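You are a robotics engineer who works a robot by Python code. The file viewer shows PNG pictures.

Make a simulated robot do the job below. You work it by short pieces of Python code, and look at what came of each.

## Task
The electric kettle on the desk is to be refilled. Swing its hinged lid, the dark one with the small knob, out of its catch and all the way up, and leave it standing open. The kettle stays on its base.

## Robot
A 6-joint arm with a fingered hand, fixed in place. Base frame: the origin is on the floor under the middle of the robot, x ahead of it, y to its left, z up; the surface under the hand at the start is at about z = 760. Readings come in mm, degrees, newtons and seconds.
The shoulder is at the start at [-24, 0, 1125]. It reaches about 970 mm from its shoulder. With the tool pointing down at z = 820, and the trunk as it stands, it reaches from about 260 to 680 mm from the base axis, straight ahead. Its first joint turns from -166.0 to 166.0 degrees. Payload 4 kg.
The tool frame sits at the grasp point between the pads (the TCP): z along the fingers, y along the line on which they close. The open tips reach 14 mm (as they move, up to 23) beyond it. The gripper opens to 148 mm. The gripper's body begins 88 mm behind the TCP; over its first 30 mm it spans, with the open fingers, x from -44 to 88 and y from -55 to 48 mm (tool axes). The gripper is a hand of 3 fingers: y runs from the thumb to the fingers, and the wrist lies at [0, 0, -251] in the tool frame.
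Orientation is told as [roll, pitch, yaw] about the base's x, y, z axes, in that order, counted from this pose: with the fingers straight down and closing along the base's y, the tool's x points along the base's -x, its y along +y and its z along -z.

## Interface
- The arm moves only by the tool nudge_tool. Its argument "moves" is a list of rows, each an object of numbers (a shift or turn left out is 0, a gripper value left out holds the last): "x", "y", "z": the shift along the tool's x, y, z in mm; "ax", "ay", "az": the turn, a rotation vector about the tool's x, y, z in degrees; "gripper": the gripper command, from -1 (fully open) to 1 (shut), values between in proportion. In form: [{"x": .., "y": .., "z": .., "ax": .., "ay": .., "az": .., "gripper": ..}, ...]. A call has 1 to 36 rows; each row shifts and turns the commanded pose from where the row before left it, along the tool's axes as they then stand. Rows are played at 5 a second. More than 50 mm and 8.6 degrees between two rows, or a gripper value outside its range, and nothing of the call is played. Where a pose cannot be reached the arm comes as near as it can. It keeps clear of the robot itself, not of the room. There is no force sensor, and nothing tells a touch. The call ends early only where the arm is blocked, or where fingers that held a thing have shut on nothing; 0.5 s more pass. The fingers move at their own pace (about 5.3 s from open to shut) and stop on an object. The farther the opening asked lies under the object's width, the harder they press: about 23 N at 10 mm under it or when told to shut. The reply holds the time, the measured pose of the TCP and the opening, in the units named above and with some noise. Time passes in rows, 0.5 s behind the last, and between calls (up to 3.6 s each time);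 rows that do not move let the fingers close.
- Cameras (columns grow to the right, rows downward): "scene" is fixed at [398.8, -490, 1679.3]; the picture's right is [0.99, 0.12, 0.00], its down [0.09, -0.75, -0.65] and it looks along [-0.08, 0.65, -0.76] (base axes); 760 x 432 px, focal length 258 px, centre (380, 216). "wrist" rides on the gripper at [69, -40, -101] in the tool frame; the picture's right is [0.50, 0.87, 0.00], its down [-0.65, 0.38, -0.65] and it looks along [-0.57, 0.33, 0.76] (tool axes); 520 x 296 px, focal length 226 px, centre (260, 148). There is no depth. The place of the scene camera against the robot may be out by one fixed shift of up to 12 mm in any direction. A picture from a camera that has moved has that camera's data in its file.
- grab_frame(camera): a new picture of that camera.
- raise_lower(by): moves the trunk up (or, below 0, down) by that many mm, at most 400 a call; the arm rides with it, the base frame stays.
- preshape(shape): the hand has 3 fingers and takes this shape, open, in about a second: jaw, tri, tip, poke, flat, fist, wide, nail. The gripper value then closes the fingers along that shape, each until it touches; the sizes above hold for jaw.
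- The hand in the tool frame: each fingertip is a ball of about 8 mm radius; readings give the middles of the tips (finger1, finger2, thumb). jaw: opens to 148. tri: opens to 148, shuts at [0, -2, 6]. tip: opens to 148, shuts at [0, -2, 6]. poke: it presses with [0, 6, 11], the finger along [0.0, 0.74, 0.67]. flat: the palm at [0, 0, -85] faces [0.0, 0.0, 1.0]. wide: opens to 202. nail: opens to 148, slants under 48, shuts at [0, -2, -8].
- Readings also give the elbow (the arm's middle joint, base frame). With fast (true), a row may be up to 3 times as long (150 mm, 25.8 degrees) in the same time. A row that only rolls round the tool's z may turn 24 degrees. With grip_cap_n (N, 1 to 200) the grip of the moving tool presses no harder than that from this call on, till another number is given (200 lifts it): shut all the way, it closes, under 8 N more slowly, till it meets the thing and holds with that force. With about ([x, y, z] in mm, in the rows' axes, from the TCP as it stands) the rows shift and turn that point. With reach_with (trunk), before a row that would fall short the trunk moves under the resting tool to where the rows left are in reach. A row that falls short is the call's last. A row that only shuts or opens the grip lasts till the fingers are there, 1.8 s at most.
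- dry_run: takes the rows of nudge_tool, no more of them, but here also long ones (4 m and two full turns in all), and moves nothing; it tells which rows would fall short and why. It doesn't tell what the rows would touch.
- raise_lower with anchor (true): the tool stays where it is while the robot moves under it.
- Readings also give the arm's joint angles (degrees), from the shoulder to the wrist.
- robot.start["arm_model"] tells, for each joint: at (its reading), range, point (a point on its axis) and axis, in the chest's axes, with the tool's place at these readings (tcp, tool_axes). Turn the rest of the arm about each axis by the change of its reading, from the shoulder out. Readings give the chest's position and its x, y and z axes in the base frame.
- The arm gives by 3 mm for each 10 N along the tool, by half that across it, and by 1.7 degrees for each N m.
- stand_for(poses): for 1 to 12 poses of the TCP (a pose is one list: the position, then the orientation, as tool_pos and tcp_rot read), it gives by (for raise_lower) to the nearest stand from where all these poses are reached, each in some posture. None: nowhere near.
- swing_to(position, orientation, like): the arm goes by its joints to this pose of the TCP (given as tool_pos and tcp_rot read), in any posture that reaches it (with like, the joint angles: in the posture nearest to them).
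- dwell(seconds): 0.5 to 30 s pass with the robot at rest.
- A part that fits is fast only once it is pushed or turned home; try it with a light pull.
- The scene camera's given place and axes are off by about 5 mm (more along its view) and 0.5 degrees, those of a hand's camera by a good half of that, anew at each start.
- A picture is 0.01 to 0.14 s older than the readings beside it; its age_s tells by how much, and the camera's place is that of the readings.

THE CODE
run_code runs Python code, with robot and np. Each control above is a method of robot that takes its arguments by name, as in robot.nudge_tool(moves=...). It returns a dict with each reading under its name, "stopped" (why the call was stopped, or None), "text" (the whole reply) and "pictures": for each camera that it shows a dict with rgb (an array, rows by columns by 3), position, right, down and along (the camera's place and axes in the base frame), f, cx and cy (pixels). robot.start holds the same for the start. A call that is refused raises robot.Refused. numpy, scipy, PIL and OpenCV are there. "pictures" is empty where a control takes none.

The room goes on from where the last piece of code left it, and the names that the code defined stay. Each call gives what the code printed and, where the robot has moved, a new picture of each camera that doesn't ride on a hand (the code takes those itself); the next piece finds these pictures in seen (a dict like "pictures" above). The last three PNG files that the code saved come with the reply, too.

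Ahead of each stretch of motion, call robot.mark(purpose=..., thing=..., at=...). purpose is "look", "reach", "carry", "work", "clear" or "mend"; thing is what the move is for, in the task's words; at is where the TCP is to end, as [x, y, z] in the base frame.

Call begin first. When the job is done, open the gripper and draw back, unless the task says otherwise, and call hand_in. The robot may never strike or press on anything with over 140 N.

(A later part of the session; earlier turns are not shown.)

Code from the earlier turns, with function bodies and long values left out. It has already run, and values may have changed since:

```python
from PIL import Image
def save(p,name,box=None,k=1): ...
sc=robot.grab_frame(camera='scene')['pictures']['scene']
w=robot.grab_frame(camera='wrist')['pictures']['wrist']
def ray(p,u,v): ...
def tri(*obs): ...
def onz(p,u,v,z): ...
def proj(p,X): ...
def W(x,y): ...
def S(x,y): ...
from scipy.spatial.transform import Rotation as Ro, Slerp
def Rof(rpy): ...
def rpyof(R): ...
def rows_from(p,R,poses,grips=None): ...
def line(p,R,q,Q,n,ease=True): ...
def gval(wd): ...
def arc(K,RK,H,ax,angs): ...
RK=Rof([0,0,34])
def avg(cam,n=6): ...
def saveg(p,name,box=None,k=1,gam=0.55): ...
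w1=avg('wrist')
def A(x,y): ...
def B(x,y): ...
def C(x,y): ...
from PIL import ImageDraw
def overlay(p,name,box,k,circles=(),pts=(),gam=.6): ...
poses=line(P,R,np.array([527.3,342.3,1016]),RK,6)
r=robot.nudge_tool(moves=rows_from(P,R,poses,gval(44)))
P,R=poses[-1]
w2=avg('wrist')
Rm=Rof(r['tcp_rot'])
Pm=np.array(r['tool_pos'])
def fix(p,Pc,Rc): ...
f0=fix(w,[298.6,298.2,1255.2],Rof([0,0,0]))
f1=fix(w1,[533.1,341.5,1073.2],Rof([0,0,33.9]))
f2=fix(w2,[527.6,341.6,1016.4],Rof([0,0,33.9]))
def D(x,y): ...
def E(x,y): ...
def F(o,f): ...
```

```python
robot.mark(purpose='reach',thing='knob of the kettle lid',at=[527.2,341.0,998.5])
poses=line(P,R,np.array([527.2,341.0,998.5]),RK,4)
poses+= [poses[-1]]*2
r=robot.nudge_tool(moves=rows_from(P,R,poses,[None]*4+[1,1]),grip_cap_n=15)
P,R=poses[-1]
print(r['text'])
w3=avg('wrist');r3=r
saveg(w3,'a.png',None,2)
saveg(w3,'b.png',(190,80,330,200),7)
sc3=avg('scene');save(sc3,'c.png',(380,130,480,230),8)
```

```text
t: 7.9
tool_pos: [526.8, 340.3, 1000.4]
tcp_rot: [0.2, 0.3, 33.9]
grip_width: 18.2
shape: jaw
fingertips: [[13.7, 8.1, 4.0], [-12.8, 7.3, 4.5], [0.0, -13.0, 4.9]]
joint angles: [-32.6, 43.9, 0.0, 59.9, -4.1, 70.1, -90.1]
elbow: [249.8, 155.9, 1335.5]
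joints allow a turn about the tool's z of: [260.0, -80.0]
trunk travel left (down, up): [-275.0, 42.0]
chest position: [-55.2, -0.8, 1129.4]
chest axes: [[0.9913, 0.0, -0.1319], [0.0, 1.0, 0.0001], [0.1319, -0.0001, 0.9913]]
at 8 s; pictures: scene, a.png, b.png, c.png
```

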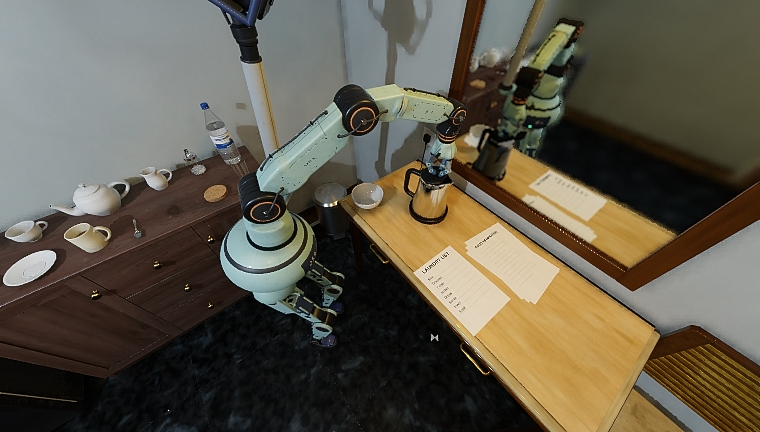

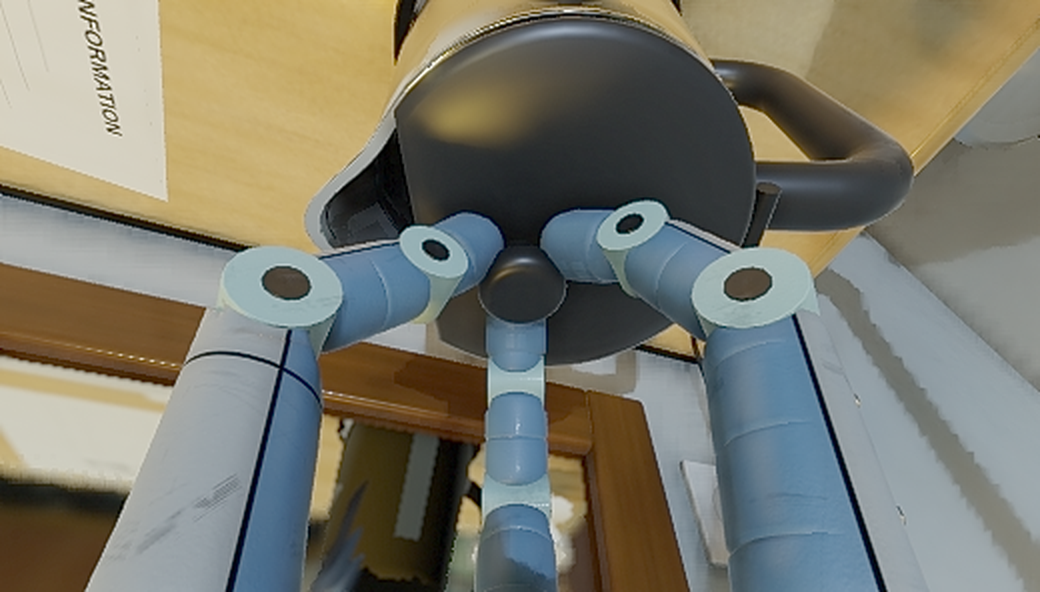

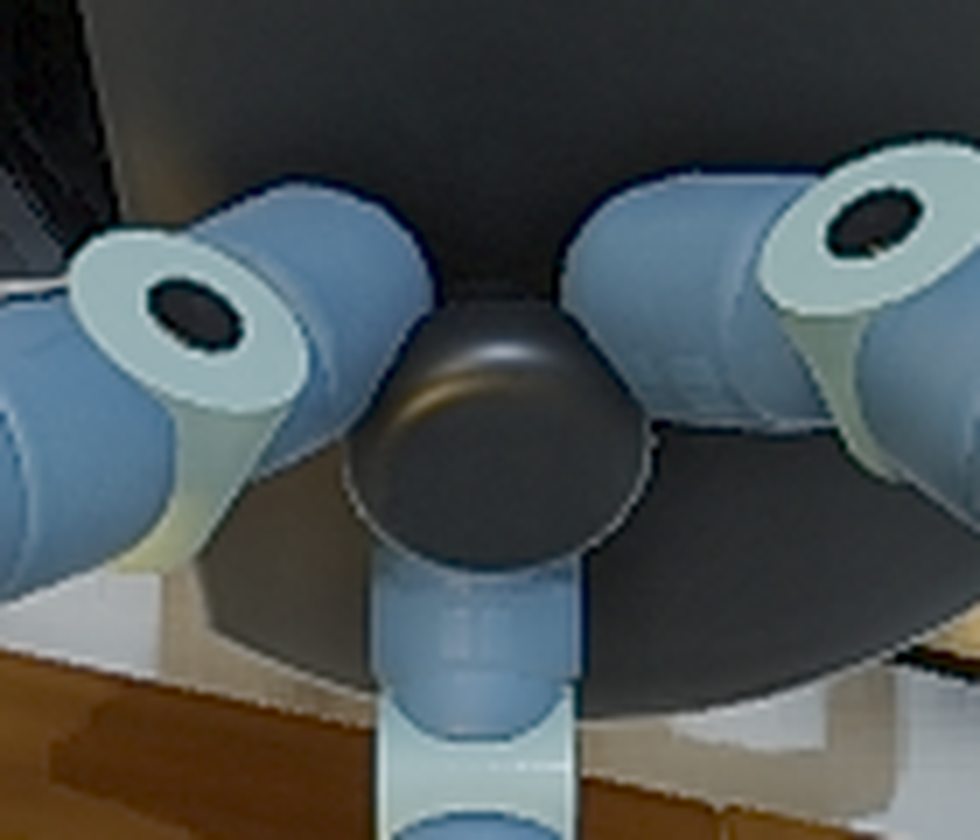

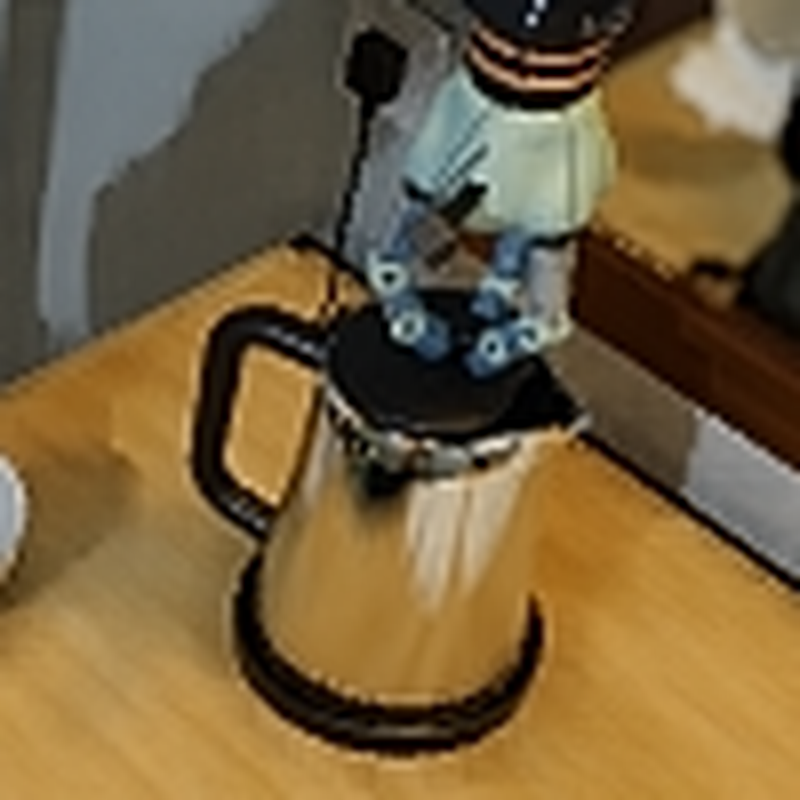

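```python
f3=fix(w3,[527,340.3,1000.4],Rof([0.1,0.2,33.9]))
print('h1',tri(F(C(420,255),f1),(f2,345+422/14,55+352/14),(f3,384,94.3),F(W(505,575),f0)))
hd=np.radians(-25);ex=np.array([np.cos(hd),np.sin(hd),0]);ey=np.array([-ex[1],ex[0],0])
H=np.array([459.3,371.6,978.5]);K0=np.array([526.9,341.0,1000.1])
angs=[1,3,6,10,15,20,25,30,33,35]
poses=arc(K0,RK,H,-ey,angs)
robot.mark(purpose='work',thing='hinged lid of the kettle',at=[float(v) for v in arc(K0,RK,H,-ey,[100])[0][0]])
r=robot.nudge_tool(moves=rows_from(P,R,poses))
P,R=poses[-1]
print(r['text']);print(P,rpyof(R))
w4=avg('wrist');r4=r
saveg(w4,'a.png',None,2)
sc4=avg('scene');save(sc4,'c.png',(380,130,480,230),8)
```

```text
h1 (array([453.42771654, 359.20531697, 978.25884146]), [0.8, 0.8, 0.5, 1.7])
t: 10.3
tool_pos: [502.0, 353.0, 1040.1]
tcp_rot: [-30.7, -17.1, 38.8]
grip_width: 18.5
shape: jaw
fingertips: [[13.7, 8.1, 4.0], [-12.8, 7.3, 4.5], [0.7, -13.5, 3.9]]
joint angles: [-47.5, 32.7, 0.0, 84.3, -48.2, 56.2, -50.1]
elbow: [173.0, 173.0, 1396.8]
joints allow a turn about the tool's z of: [220.0, -120.0]
trunk travel left (down, up): [-275.0, 42.0]
chest position: [-54.2, 0.4, 1128.4]
chest axes: [[0.9913, 0.0, -0.1318], [0.0, 1.0, 0.0], [0.1318, 0.0, 0.9913]]
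[ 503.51009688  351.90689095 1038.75220983] [-30.97197126 -17.1823465   38.79376384]
at 10 s; pictures: scene, a.png, c.png
```

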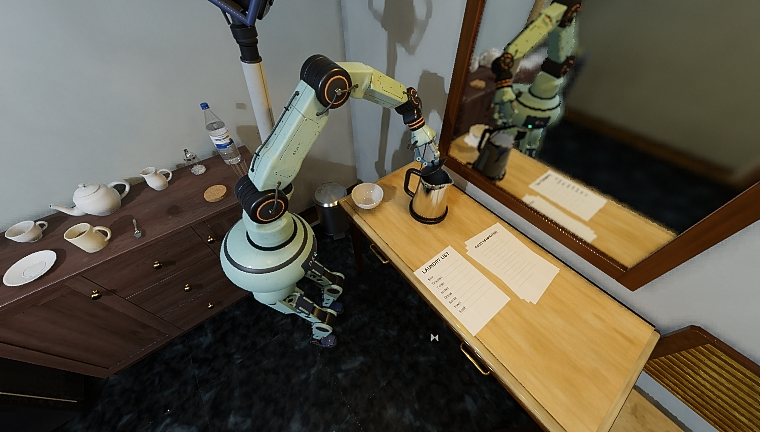

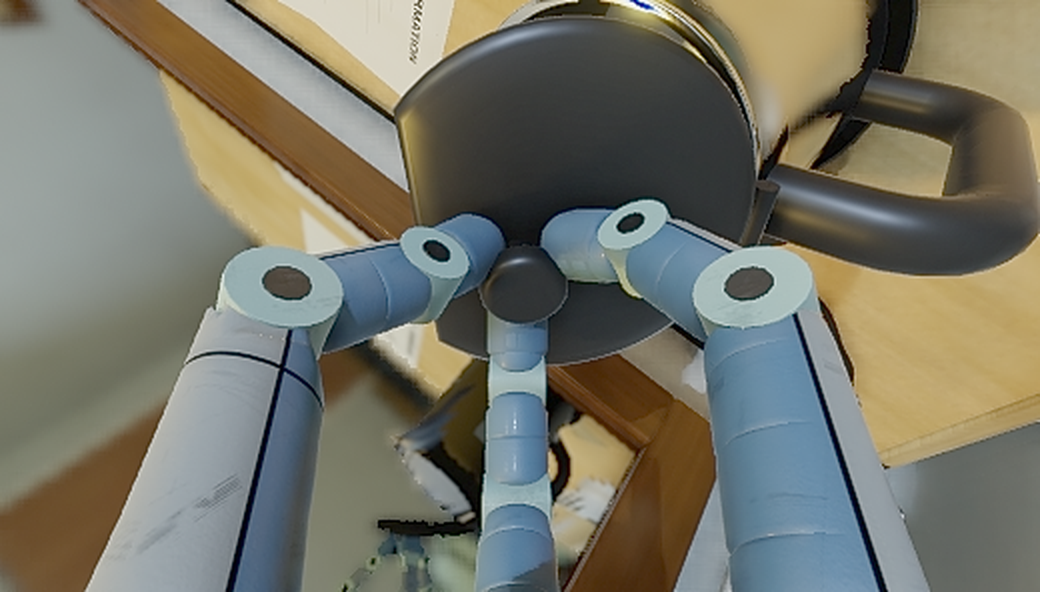

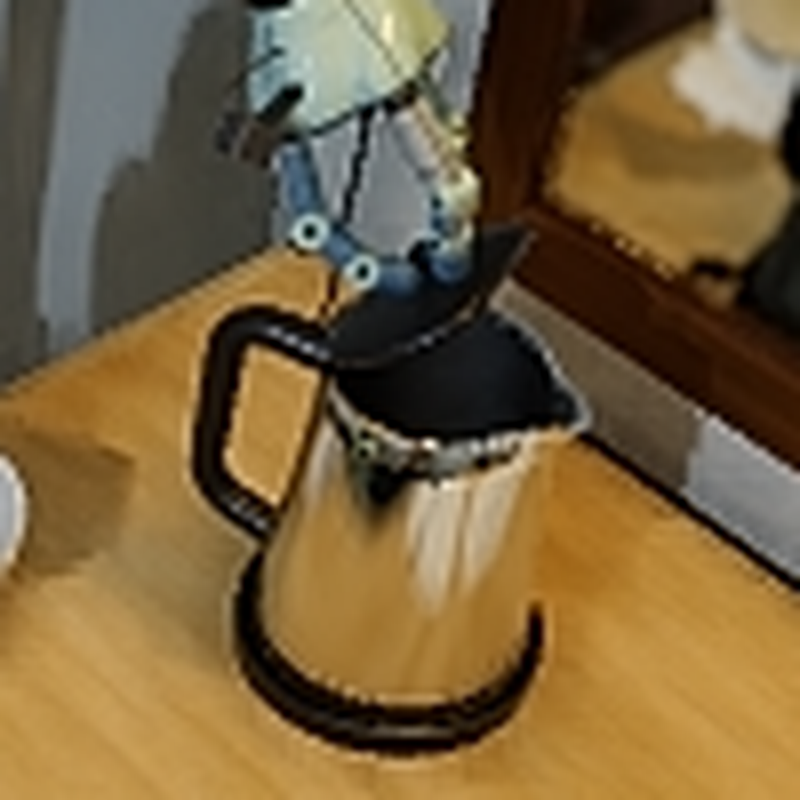

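```python
import cv2
def shift(a,b,box):
    x0,y0,x1,y1=box
    ga=np.asarray(a['rgb'],np.float32).mean(2);gb=np.asarray(b['rgb'],np.float32).mean(2)
    M=np.array([[1,0,x0],[0,1,y0]],np.float32)
    try:
        cc,M=cv2.findTransformECC(ga[y0:y1,x0:x1].copy(),gb,M,cv2.MOTION_TRANSLATION,(3,100,1e-6),None,1)
    except Exception as e: return None
    return round(float(M[0,2]-x0),2),round(float(M[1,2]-y0),2),round(cc,3)
boxes=dict(handle=(401,170,416,196),spout=(444,181,456,189),base=(408,208,450,226),ref=(440,240,470,265))
def kshift(b,a=None):
    print({k:shift(a or sc,b,v) for k,v in boxes.items()})
kshift(sc3);kshift(sc4)
for n,bx in dict(hinge=(376,88,392,104),c1=(190,45,210,65),knob=(245,120,280,165)).items(): print(n,shift(w3,w4,bx))
print(proj(w4,[453.4,359.2,978.3]),proj(w3,[453.4,359.2,978.3]))
saveg(w4,'a.png',(360,70,420,130),12);saveg(w3,'b.png',(360,70,420,130),12)
```

```text
{'handle': (0.02, 0.01, 0.996), 'spout': (0.15, -0.0, 0.981), 'base': (0.01, -0.0, 0.998), 'ref': (-0.0, 0.0, 1.0)}
{'handle': (0.12, 0.09, 0.989), 'spout': (0.06, -0.01, 0.973), 'base': (0.07, 0.01, 0.994), 'ref': (-0.0, -0.0, 1.0)}
hinge (-0.59, 0.7, 0.531)
c1 (5.59, -7.45, 0.717)
knob (-0.55, -0.25, 0.851)
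[382.20970853  92.89739203] [384.89479238  95.26897461]
at 10 s; pictures: a.png, b.png
```

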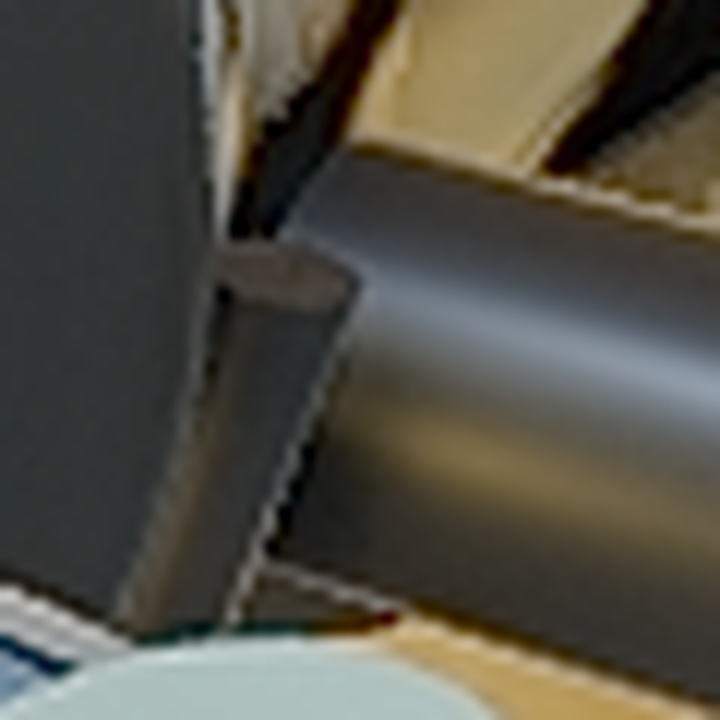

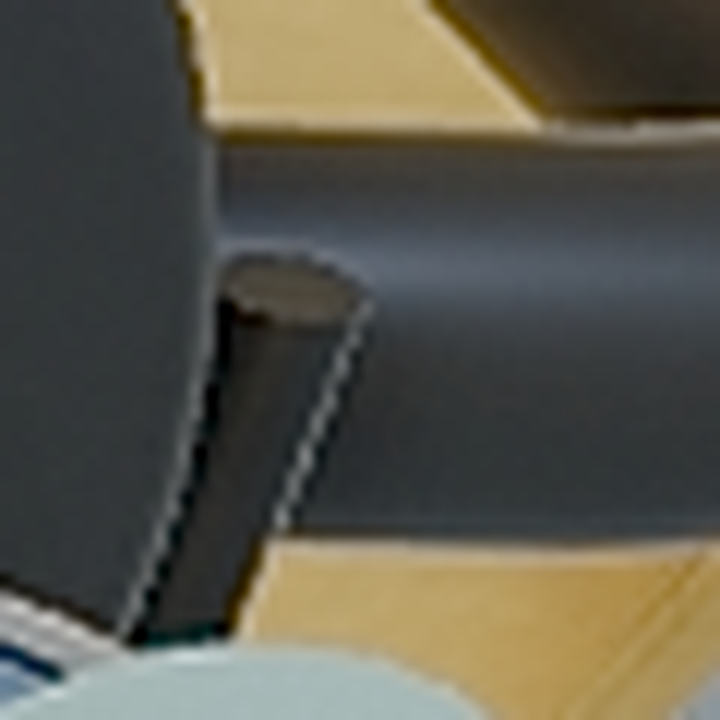

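```python
def go(angs):
    global P,R,r
    poses=arc(K0,RK,H,-ey,angs)
    r=robot.nudge_tool(moves=rows_from(P,R,poses))
    P,R=poses[-1]
    print(r['text'],r['stopped']);print(P.round(1),rpyof(R).round(1))
    print('err tool',(R.T@(np.array(r['tool_pos'])-P)).round(1),'rot err about hinge',Ro.from_matrix(Rof(r['tcp_rot'])@R.T).as_rotvec(degrees=True)@-ey)
    ww=avg('wrist');ss=avg('scene');kshift(ss)
    saveg(ww,'a.png',None,2);save(ss,'c.png',(370,130,470,230),8);saveg(ww,'b.png',(360,70,420,130),12)
    return ww,ss
w5,sc5=go([37,41,46,52,58,64,70,75,78,80])
```

```text
t: 12.8
tool_pos: [453.3, 376.3, 1054.6]
tcp_rot: [-77.5, -30.6, 58.5]
grip_width: 17.8
shape: jaw
fingertips: [[15.4, 10.2, 3.5], [-11.8, 9.1, 4.7], [-0.4, -12.0, 3.9]]
joint angles: [-62.1, 43.7, 0.0, 95.0, -90.0, 84.9, -7.1]
elbow: [138.1, 253.0, 1350.0]
joints allow a turn about the tool's z of: [180.0, -160.0]
trunk travel left (down, up): [-275.0, 42.0]
chest position: [-53.7, 0.1, 1129.3]
chest axes: [[0.9911, 0.0, -0.1328], [0.0, 1.0, -0.0003], [0.1328, 0.0003, 0.9911]] None
[ 452.1  375.9 1055.3] [-78.4 -30.5  59. ]
err tool [-0.5  0.9  1.1] rot err about hinge -0.7367481509352626
{'handle': (0.21, 0.11, 0.976), 'spout': (0.22, -0.04, 0.964), 'base': (0.09, 0.03, 0.991), 'ref': (-0.0, -0.0, 1.0)}
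at 13 s; pictures: scene, a.png, c.png, b.png
```

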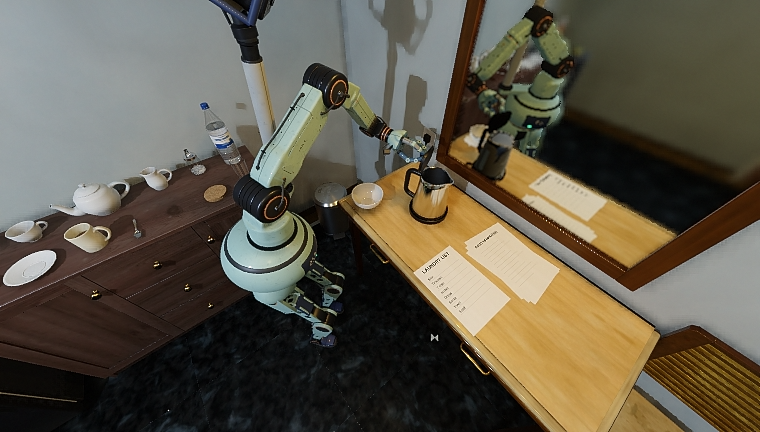

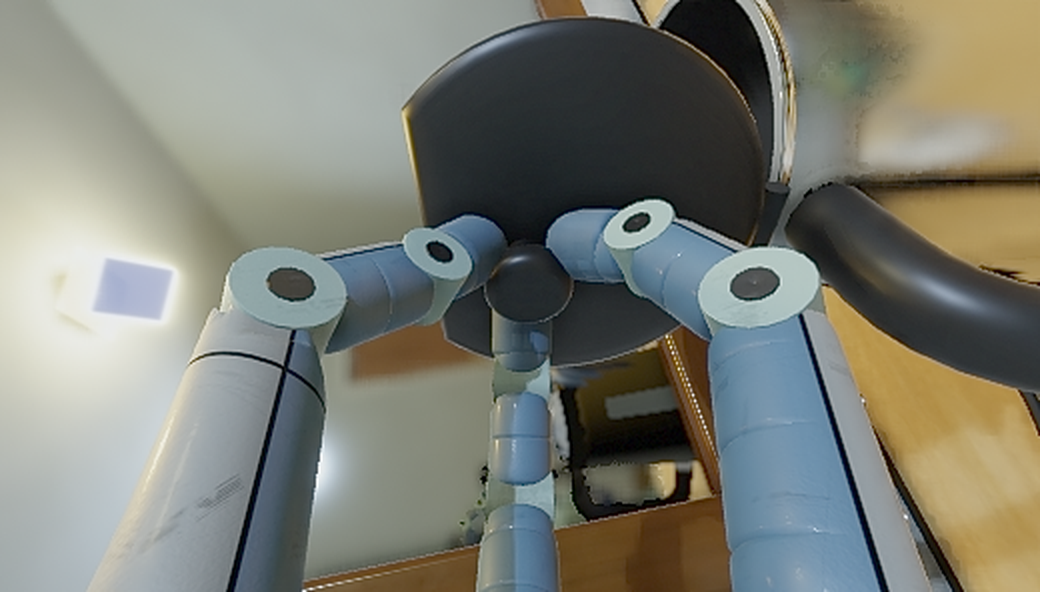

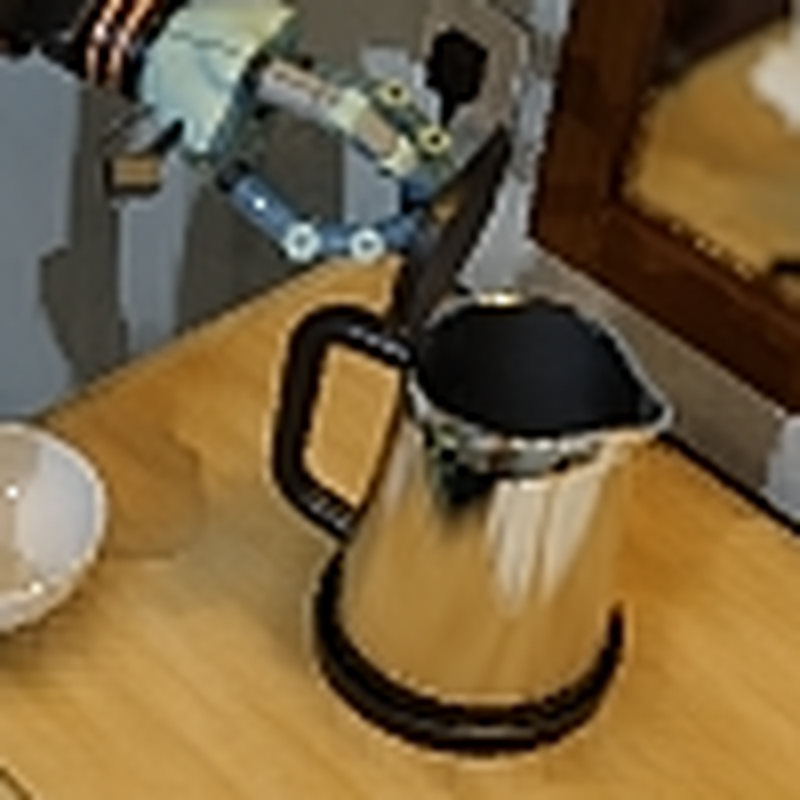

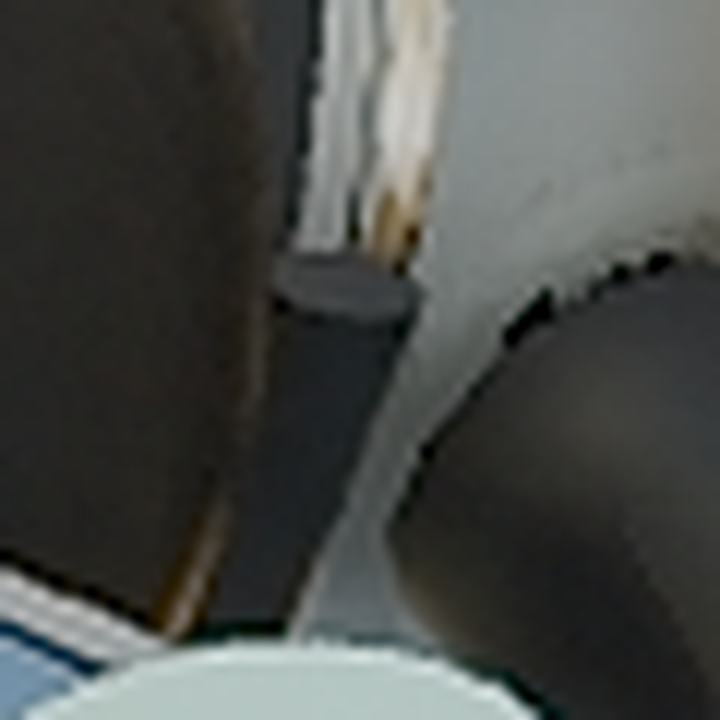

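```python
K0=K0-2.5*ex
w6,sc6=go([82,85,88,90.5,92])
```

```text
t: 14.3
tool_pos: [438.5, 381.0, 1051.4]
tcp_rot: [-91.5, -31.1, 65.8]
grip_width: 18.6
shape: jaw
fingertips: [[13.1, 7.1, 3.1], [-13.8, 7.4, 5.1], [0.1, -14.4, 6.3]]
joint angles: [-63.4, 50.4, 0.0, 93.7, -95.8, 95.8, -1.8]
elbow: [144.8, 279.6, 1314.3]
joints allow a turn about the tool's z of: [170.0, -170.0]
trunk travel left (down, up): [-275.0, 42.0]
chest position: [-54.2, -0.3, 1129.4]
chest axes: [[0.9912, 0.0, -0.1323], [0.0, 1.0, 0.0001], [0.1323, -0.0001, 0.9912]] None
[ 437.8  382.5 1049.4] [-92.3 -31.   66.2]
err tool [-0.1 -2.2  1.3] rot err about hinge -0.71566207022826
{'handle': (-0.95, -0.34, 0.957), 'spout': (-1.93, -1.85, 0.896), 'base': (0.03, -0.19, 0.97), 'ref': (-0.0, -0.0, 1.0)}
at 14 s; pictures: scene, a.png, c.png, b.png
```

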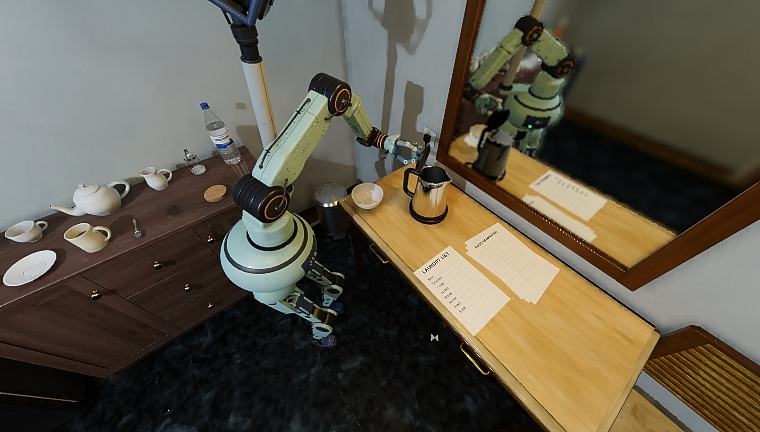

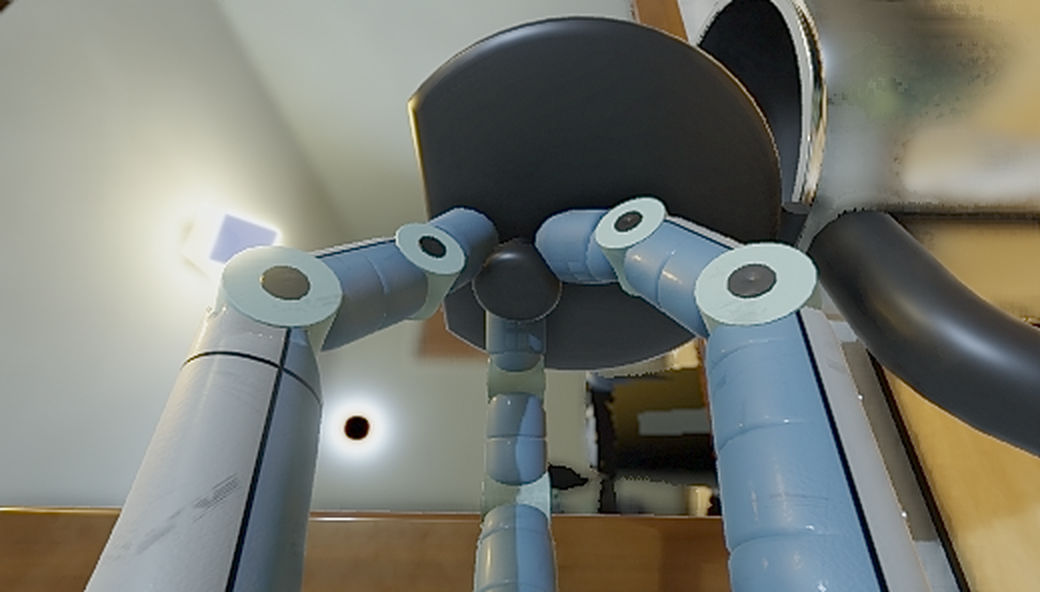

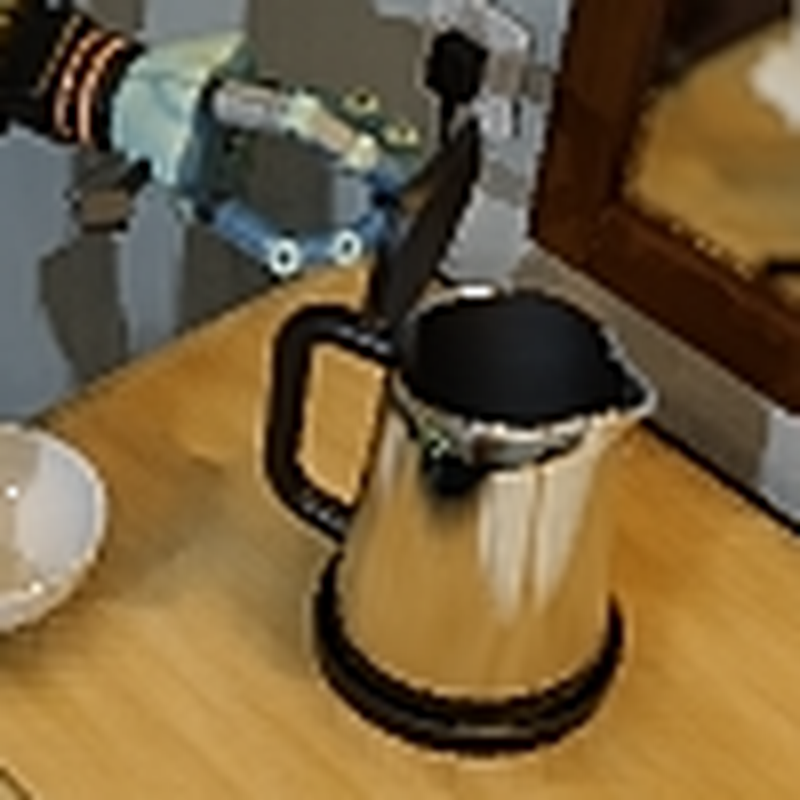

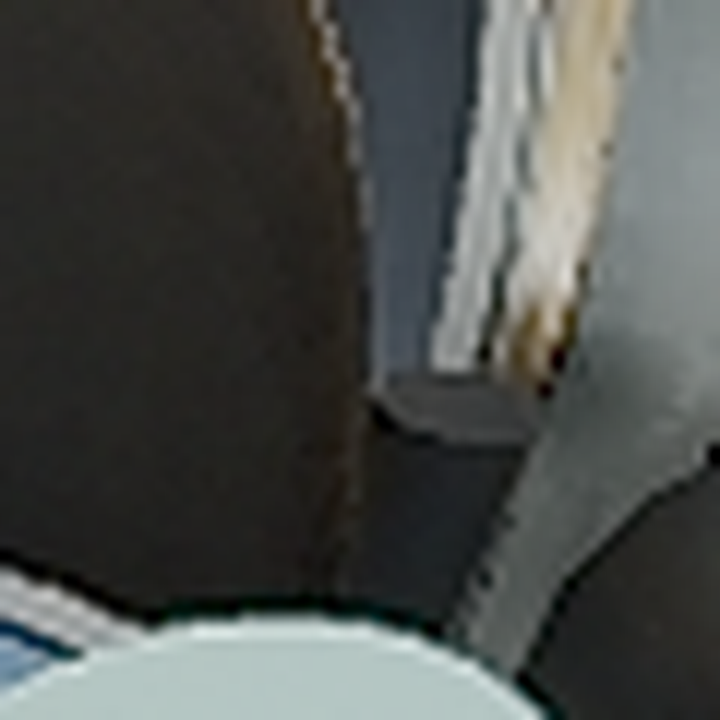

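```python
from scipy.optimize import least_squares
Cn=H+58*ex;Pv=np.array([*(Cn-72*ex)[:2],782.])
def rot(X,c,a): return c+Ro.from_rotvec(-ey*np.radians(a)).apply(np.asarray(X)-c)
sp=np.array([588,310,973.]);hdl=np.array([410,395,910.])
for a in (1.5,2,2.5,3): print(a,(proj(sc,rot(sp,Pv,a))-proj(sc,sp)).round(2),(proj(sc,rot(hdl,Pv,a))-proj(sc,hdl)).round(2))
# lid pose in the hand
obs3=[(394,114),(436,335),(769,188),(523,284)];zs=[982.5,982.5,978.3,998]
X=np.array([onz(f3,u/2,v/2,z) for (u,v),z in zip(obs3,zs)]);print(X.round(1))
for n,o,rr in (('35',[(394,111),(438,336),(768,186),(525,284)],r4),('80',[(402,110),(443,338),(777.5,188),(530,283)],dict(tool_pos=[453.3,376.3,1054.6],tcp_rot=[-77.5,-30.6,58.5])),('92',[(408,101),(446,333),(797,208),(518,281)],r)):
    o=np.array(o)/2
    mdl=lambda q: rot(X,X[3],q[0])+q[1]*ex+q[2]*np.array([0,0,1])+q[3]*ey
    f=least_squares(lambda q:(proj(f3,mdl(q))-o).ravel(),np.zeros(4))
    Xh=np.array(rr['tool_pos'])+(Rof(rr['tcp_rot'])@Rof([0.1,0.2,33.9]).T@(mdl(f.x)-[527,340.3,1000.4]).T).T
    d=Xh[2]-X[2]
    print(n,f.x.round(2),np.abs(f.fun).max().round(2),'hinge moved',np.round([d@ex,d@ey,d[2]],1))
```

```text
1.5 [-0.97 -1.2 ] [-0.68 -0.07]
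2 [-1.31 -1.59] [-0.9 -0.1]
2.5 [-1.64 -1.99] [-1.12 -0.12]
3 [-1.98 -2.38] [-1.34 -0.13]
[[538.5 291.  982.5]
 [573.2 364.2 982.5]
 [452.7 359.  978.3]
 [528.  345.1 998. ]]
35 [ 0.82 -0.53  0.18 -0.49] 0.97 hinge moved [-1.5  0.3 -0.3]
80 [ 0.08 -2.27  0.86 -0.74] 1.36 hinge moved [ 0.1  0.9 -3.9]
92 [-9.38  0.45  1.4  -1.24] 3.74 hinge moved [-11.8  -1.7  -3.7]
at 14 s; pictures: none, as the robot has not moved
```

```python
poses=arc(P,R,Pv,-ey,[-0.5,-1.2,-1.9,-2.3,-2.45])
robot.mark(purpose='mend',thing='kettle, back flat on its base',at=[float(v) for v in poses[-1][0]])
r=robot.nudge_tool(moves=rows_from(P,R,poses));P,R=poses[-1]
print(r['text'])
w7=avg('wrist');sc7=avg('scene');kshift(sc7)
saveg(w7,'a.png',None,2);save(sc7,'c.png',(370,130,470,230),8)
```

```text
t: 15.6
tool_pos: [448.4, 378.3, 1050.8]
tcp_rot: [-89.0, -30.9, 64.4]
grip_width: 18.7
shape: jaw
fingertips: [[13.1, 7.1, 3.1], [-12.5, 5.7, 4.0], [0.1, -14.4, 6.3]]
joint angles: [-62.4, 49.1, 0.0, 94.0, -95.5, 93.3, -2.8]
elbow: [147.6, 271.8, 1320.8]
joints allow a turn about the tool's z of: [170.0, -170.0]
trunk travel left (down, up): [-275.0, 42.0]
chest position: [-54.0, -0.2, 1129.3]
chest axes: [[0.9912, 0.0, -0.1325], [0.0, 1.0, 0.0], [0.1325, 0.0, 0.9912]]
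{'handle': (-0.19, 0.09, 0.982), 'spout': (-0.29, -0.38, 0.95), 'base': (0.05, -0.03, 0.994), 'ref': (-0.0, 0.0, 1.0)}
at 16 s; pictures: scene, a.png, c.png
```

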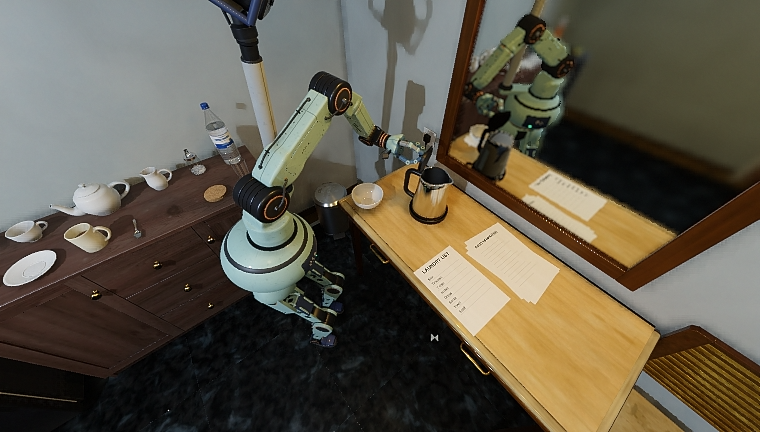

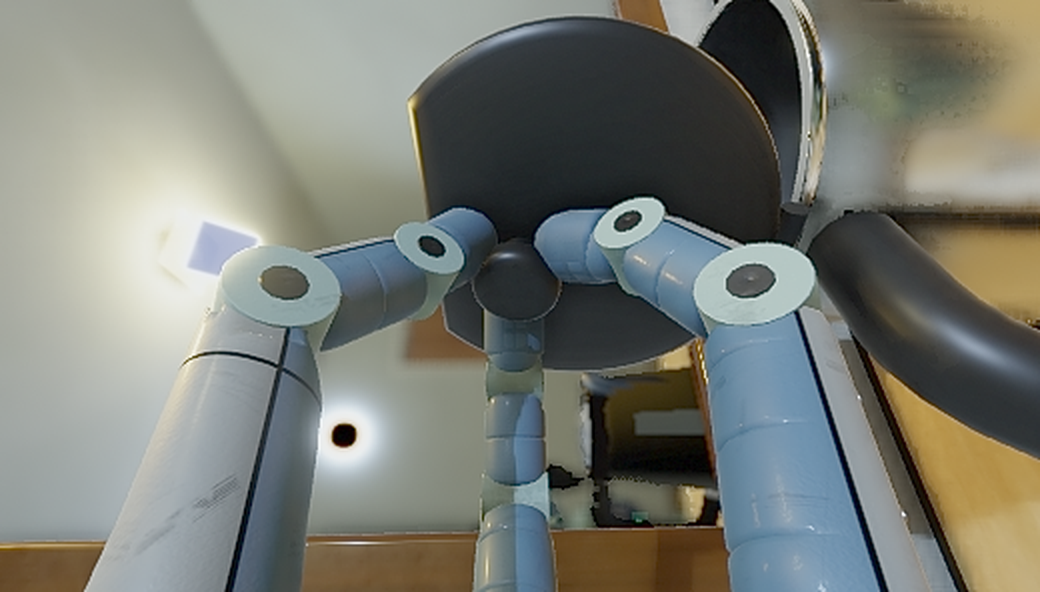

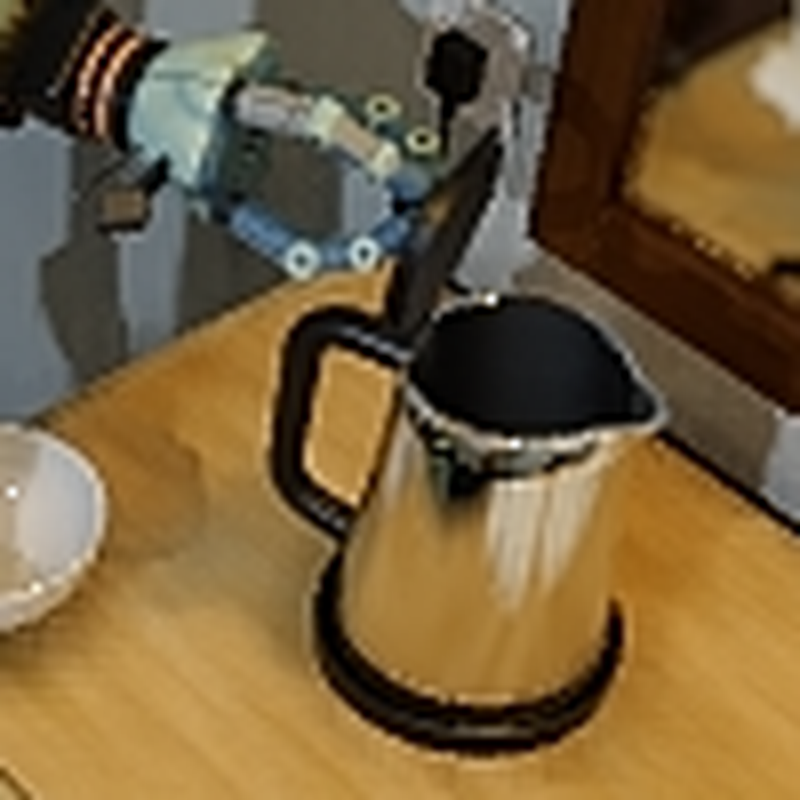

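```python
robot.mark(purpose='clear',thing='knob of the kettle lid',at=[float(v) for v in P-R[:,2]*90+[0,0,60]])
r=robot.nudge_tool(moves=[dict(gripper=gval(42))])
print(r['text'])
w8=avg('wrist');sc8=avg('scene');kshift(sc8);r8=r
saveg(w8,'a.png',None,2);save(sc8,'c.png',(370,130,470,230),8)
```

```text
t: 16.9
tool_pos: [448.2, 379.3, 1050.6]
tcp_rot: [-89.7, -30.8, 64.7]
grip_width: 44.0
shape: jaw
fingertips: [[25.3, 15.3, 5.8], [-26.2, 15.3, 5.1], [0.5, -28.9, 6.0]]
joint angles: [-62.4, 49.5, 0.0, 93.8, -95.9, 93.9, -2.5]
elbow: [145.2, 274.7, 1320.6]
joints allow a turn about the tool's z of: [170.0, -170.0]
trunk travel left (down, up): [-275.0, 42.0]
chest position: [-54.1, -0.1, 1130.3]
chest axes: [[0.9912, 0.0, -0.1322], [0.0, 1.0, 0.0], [0.1322, 0.0, 0.9912]]
{'handle': (-0.1, 0.14, 0.986), 'spout': (0.02, -0.22, 0.962), 'base': (0.06, 0.0, 0.994), 'ref': (-0.0, 0.0, 1.0)}
at 17 s; pictures: scene, a.png, c.png
```

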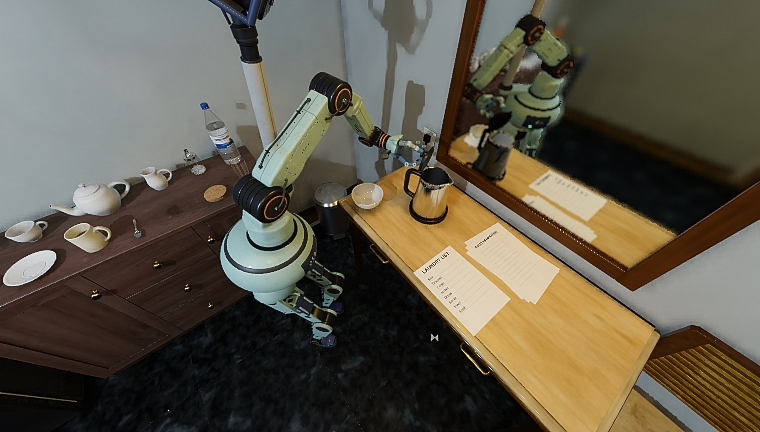

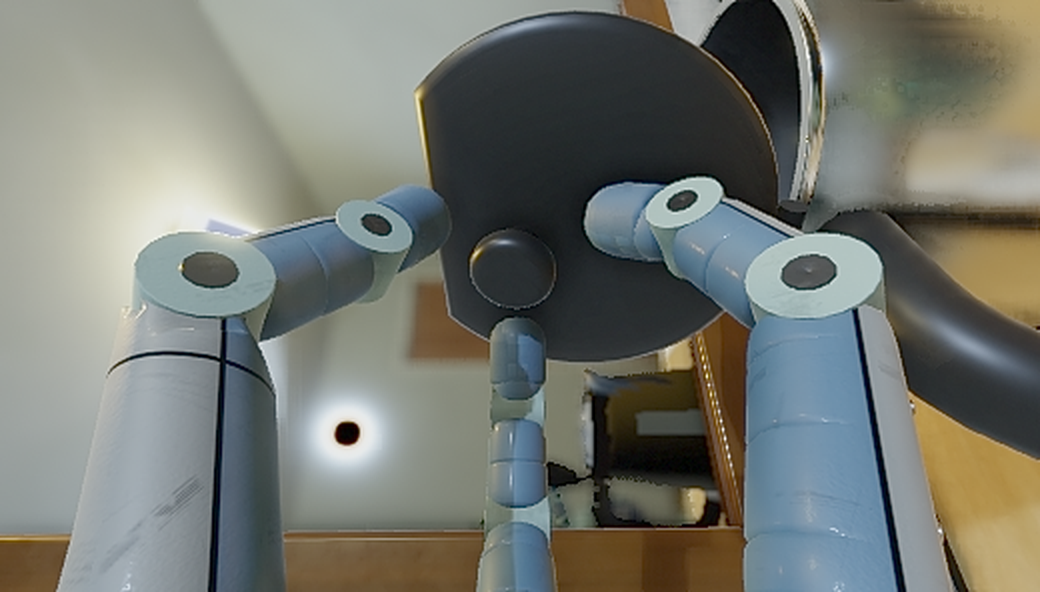

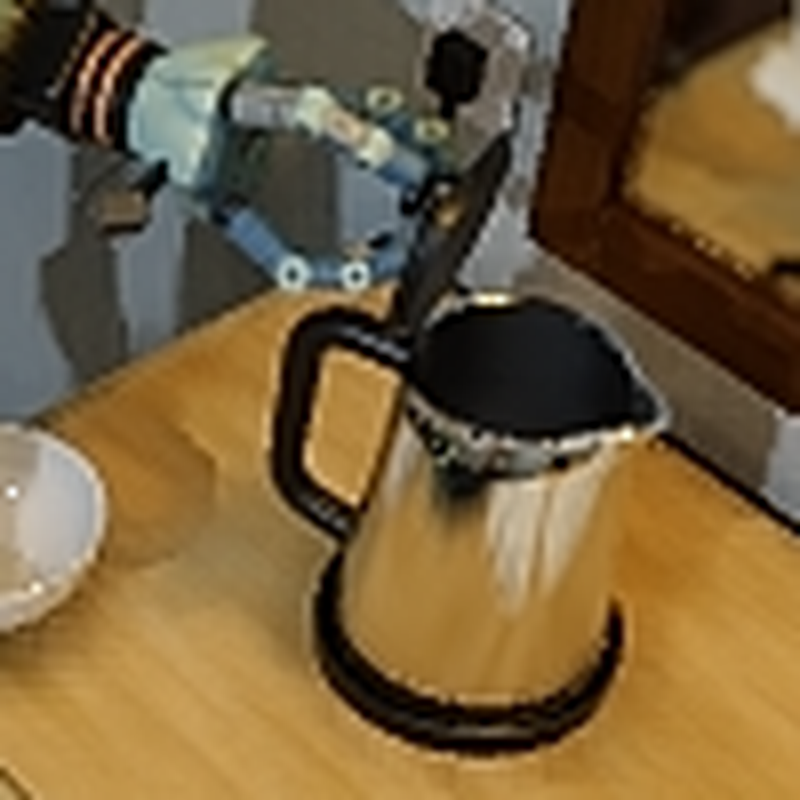

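```python
def crops(ps,centres,name,h=14,k=10):
    im=Image.new('RGB',(2*h*k*len(centres[0]),2*h*k*len(ps)))
    for i,(p,cs) in enumerate(zip(ps,centres)):
        a=Image.fromarray((255*(np.asarray(p['rgb'],float)/255)**.55).astype(np.uint8))
        for j,(u,v) in enumerate(cs):
            x0,y0=int(u/2)-h,int(v/2)-h
            c=a.crop((x0,y0,x0+2*h,y0+2*h)).resize((2*h*k,2*h*k),Image.LANCZOS)
            d=ImageDraw.Draw(c);x,y=(u/2-x0)*k,(v/2-y0)*k;d.ellipse((x-3,y-3,x+3,y+3),fill=(255,0,0))
            im.paste(c,(j*2*h*k,i*2*h*k))
    im.save(name)
O={'3':obs3,'80':[(402,110),(443,338),(777.5,188),(530,283)],'7':[(408,101),(445,333),(797,208),(517,281)],'8':[(415,92),(449,316),(795,206),(512,268)]}
crops([w3,w5,w7,w8],list(O.values()),'a.png')
mdl=lambda q: rot(X,X[3],q[0])+q[1]*ex+q[2]*np.array([0,0,1])+q[3]*ey
for n,o in O.items():
    f=least_squares(lambda q:(proj(f3,mdl(q))-np.array(o)/2).ravel(),np.zeros(4));print(n,f.x.round(2),f.fun.round(1))
```

```text
3 [ 0.    0.   -0.   -0.02] [-0. -0.  0.  0. -0.  0.  0. -0.]
80 [ 0.08 -2.27  0.86 -0.74] [-0.2  1.1 -0.8 -1.4  0.5 -0.6  0.4  0.4]
7 [-9.5   0.64  1.46 -1.29] [-1.6  1.5 -0.9 -3.8  0.5 -0.2  1.9  1.4]
8 [-14.06   1.87  -4.63  -1.53] [-1.4  0.5 -1.  -3.   0.   0.5  2.3  1.2]
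at 17 s; pictures: a.png
```

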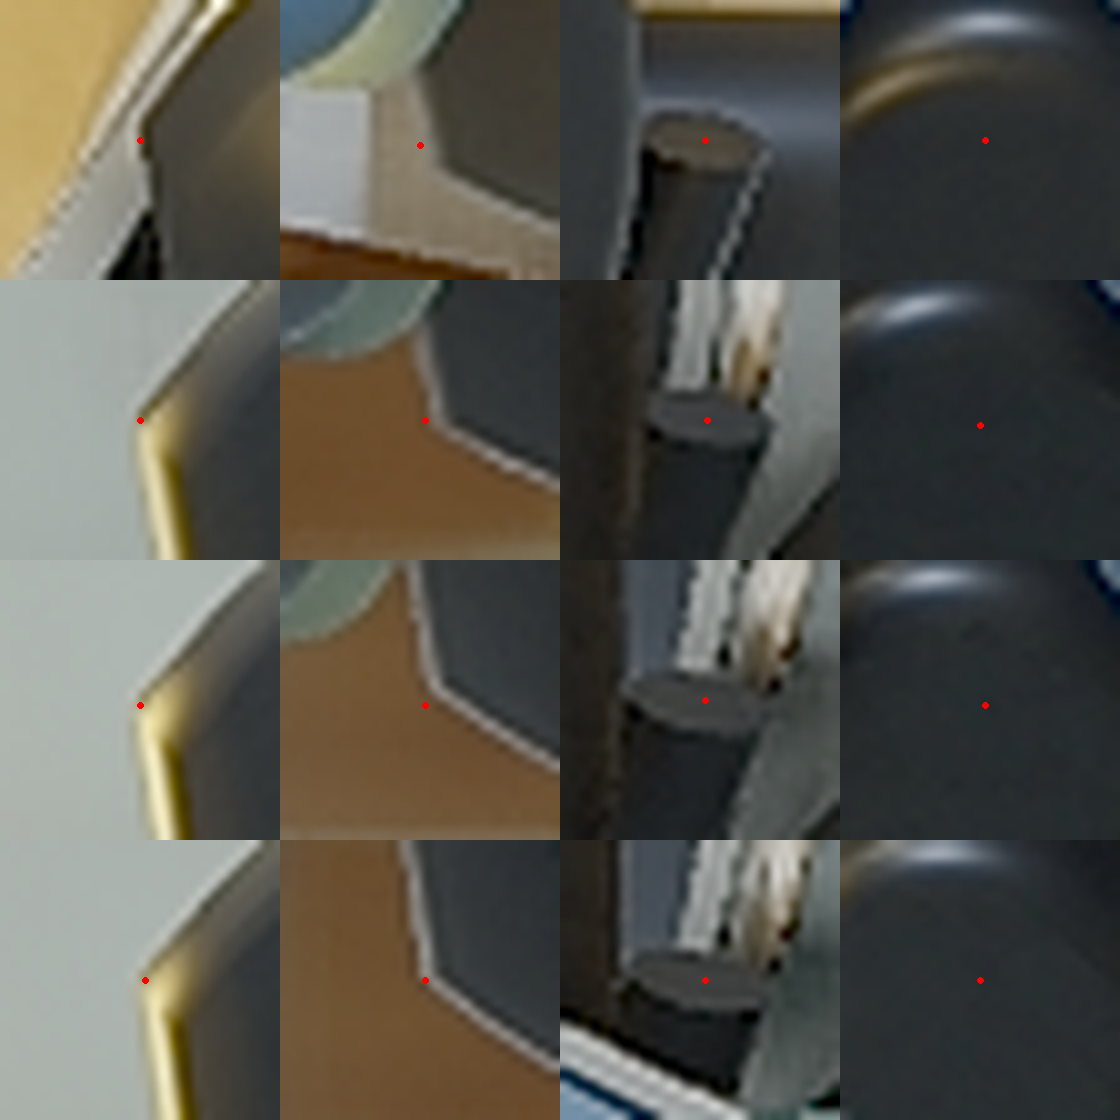

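```python
Kb=K0+np.array([0,0,7.])-0.7*ey
q,Q=arc(Kb,RK,H,-ey,[77])[0]
poses=line(P,R,q,Q,4)
r=robot.nudge_tool(moves=rows_from(P,R,poses));P,R=poses[-1]
print(r['text'],P)
w9=avg('wrist');sc9=avg('scene');kshift(sc9);r9=r
saveg(w9,'a.png',None,2);save(sc9,'c.png',(370,130,470,230),8)
lb=(424,143,437,160)
for n,x in (('80',sc5),('7',sc7),('8',sc8),('9',sc9)): print(n,shift(sc7,x,lb))
```

```text
t: 18.1
tool_pos: [448.2, 377.3, 1055.9]
tcp_rot: [-75.2, -30.2, 57.4]
grip_width: 43.0
shape: jaw
fingertips: [[26.0, 14.6, 4.5], [-25.9, 14.6, 6.2], [0.5, -28.9, 6.0]]
joint angles: [-62.4, 42.7, 0.0, 95.1, -88.4, 83.6, -8.0]
elbow: [138.1, 248.7, 1354.1]
joints allow a turn about the tool's z of: [180.0, -160.0]
trunk travel left (down, up): [-275.0, 42.0]
chest position: [-54.0, -0.1, 1130.4]
chest axes: [[0.9912, 0.0, -0.1322], [0.0, 1.0, 0.0], [0.1322, 0.0, 0.9912]] [ 448.71893067  376.68406681 1054.79449681]
{'handle': (-0.11, 0.13, 0.985), 'spout': (0.02, -0.21, 0.961), 'base': (0.06, 0.0, 0.994), 'ref': (-0.0, -0.0, 1.0)}
80 (0.54, 0.1, 0.792)
7 (0.0, 0.0, 1.0)
8 (0.41, 0.79, 0.782)
9 (0.3, -0.04, 0.86)
at 18 s; pictures: scene, a.png, c.png
```

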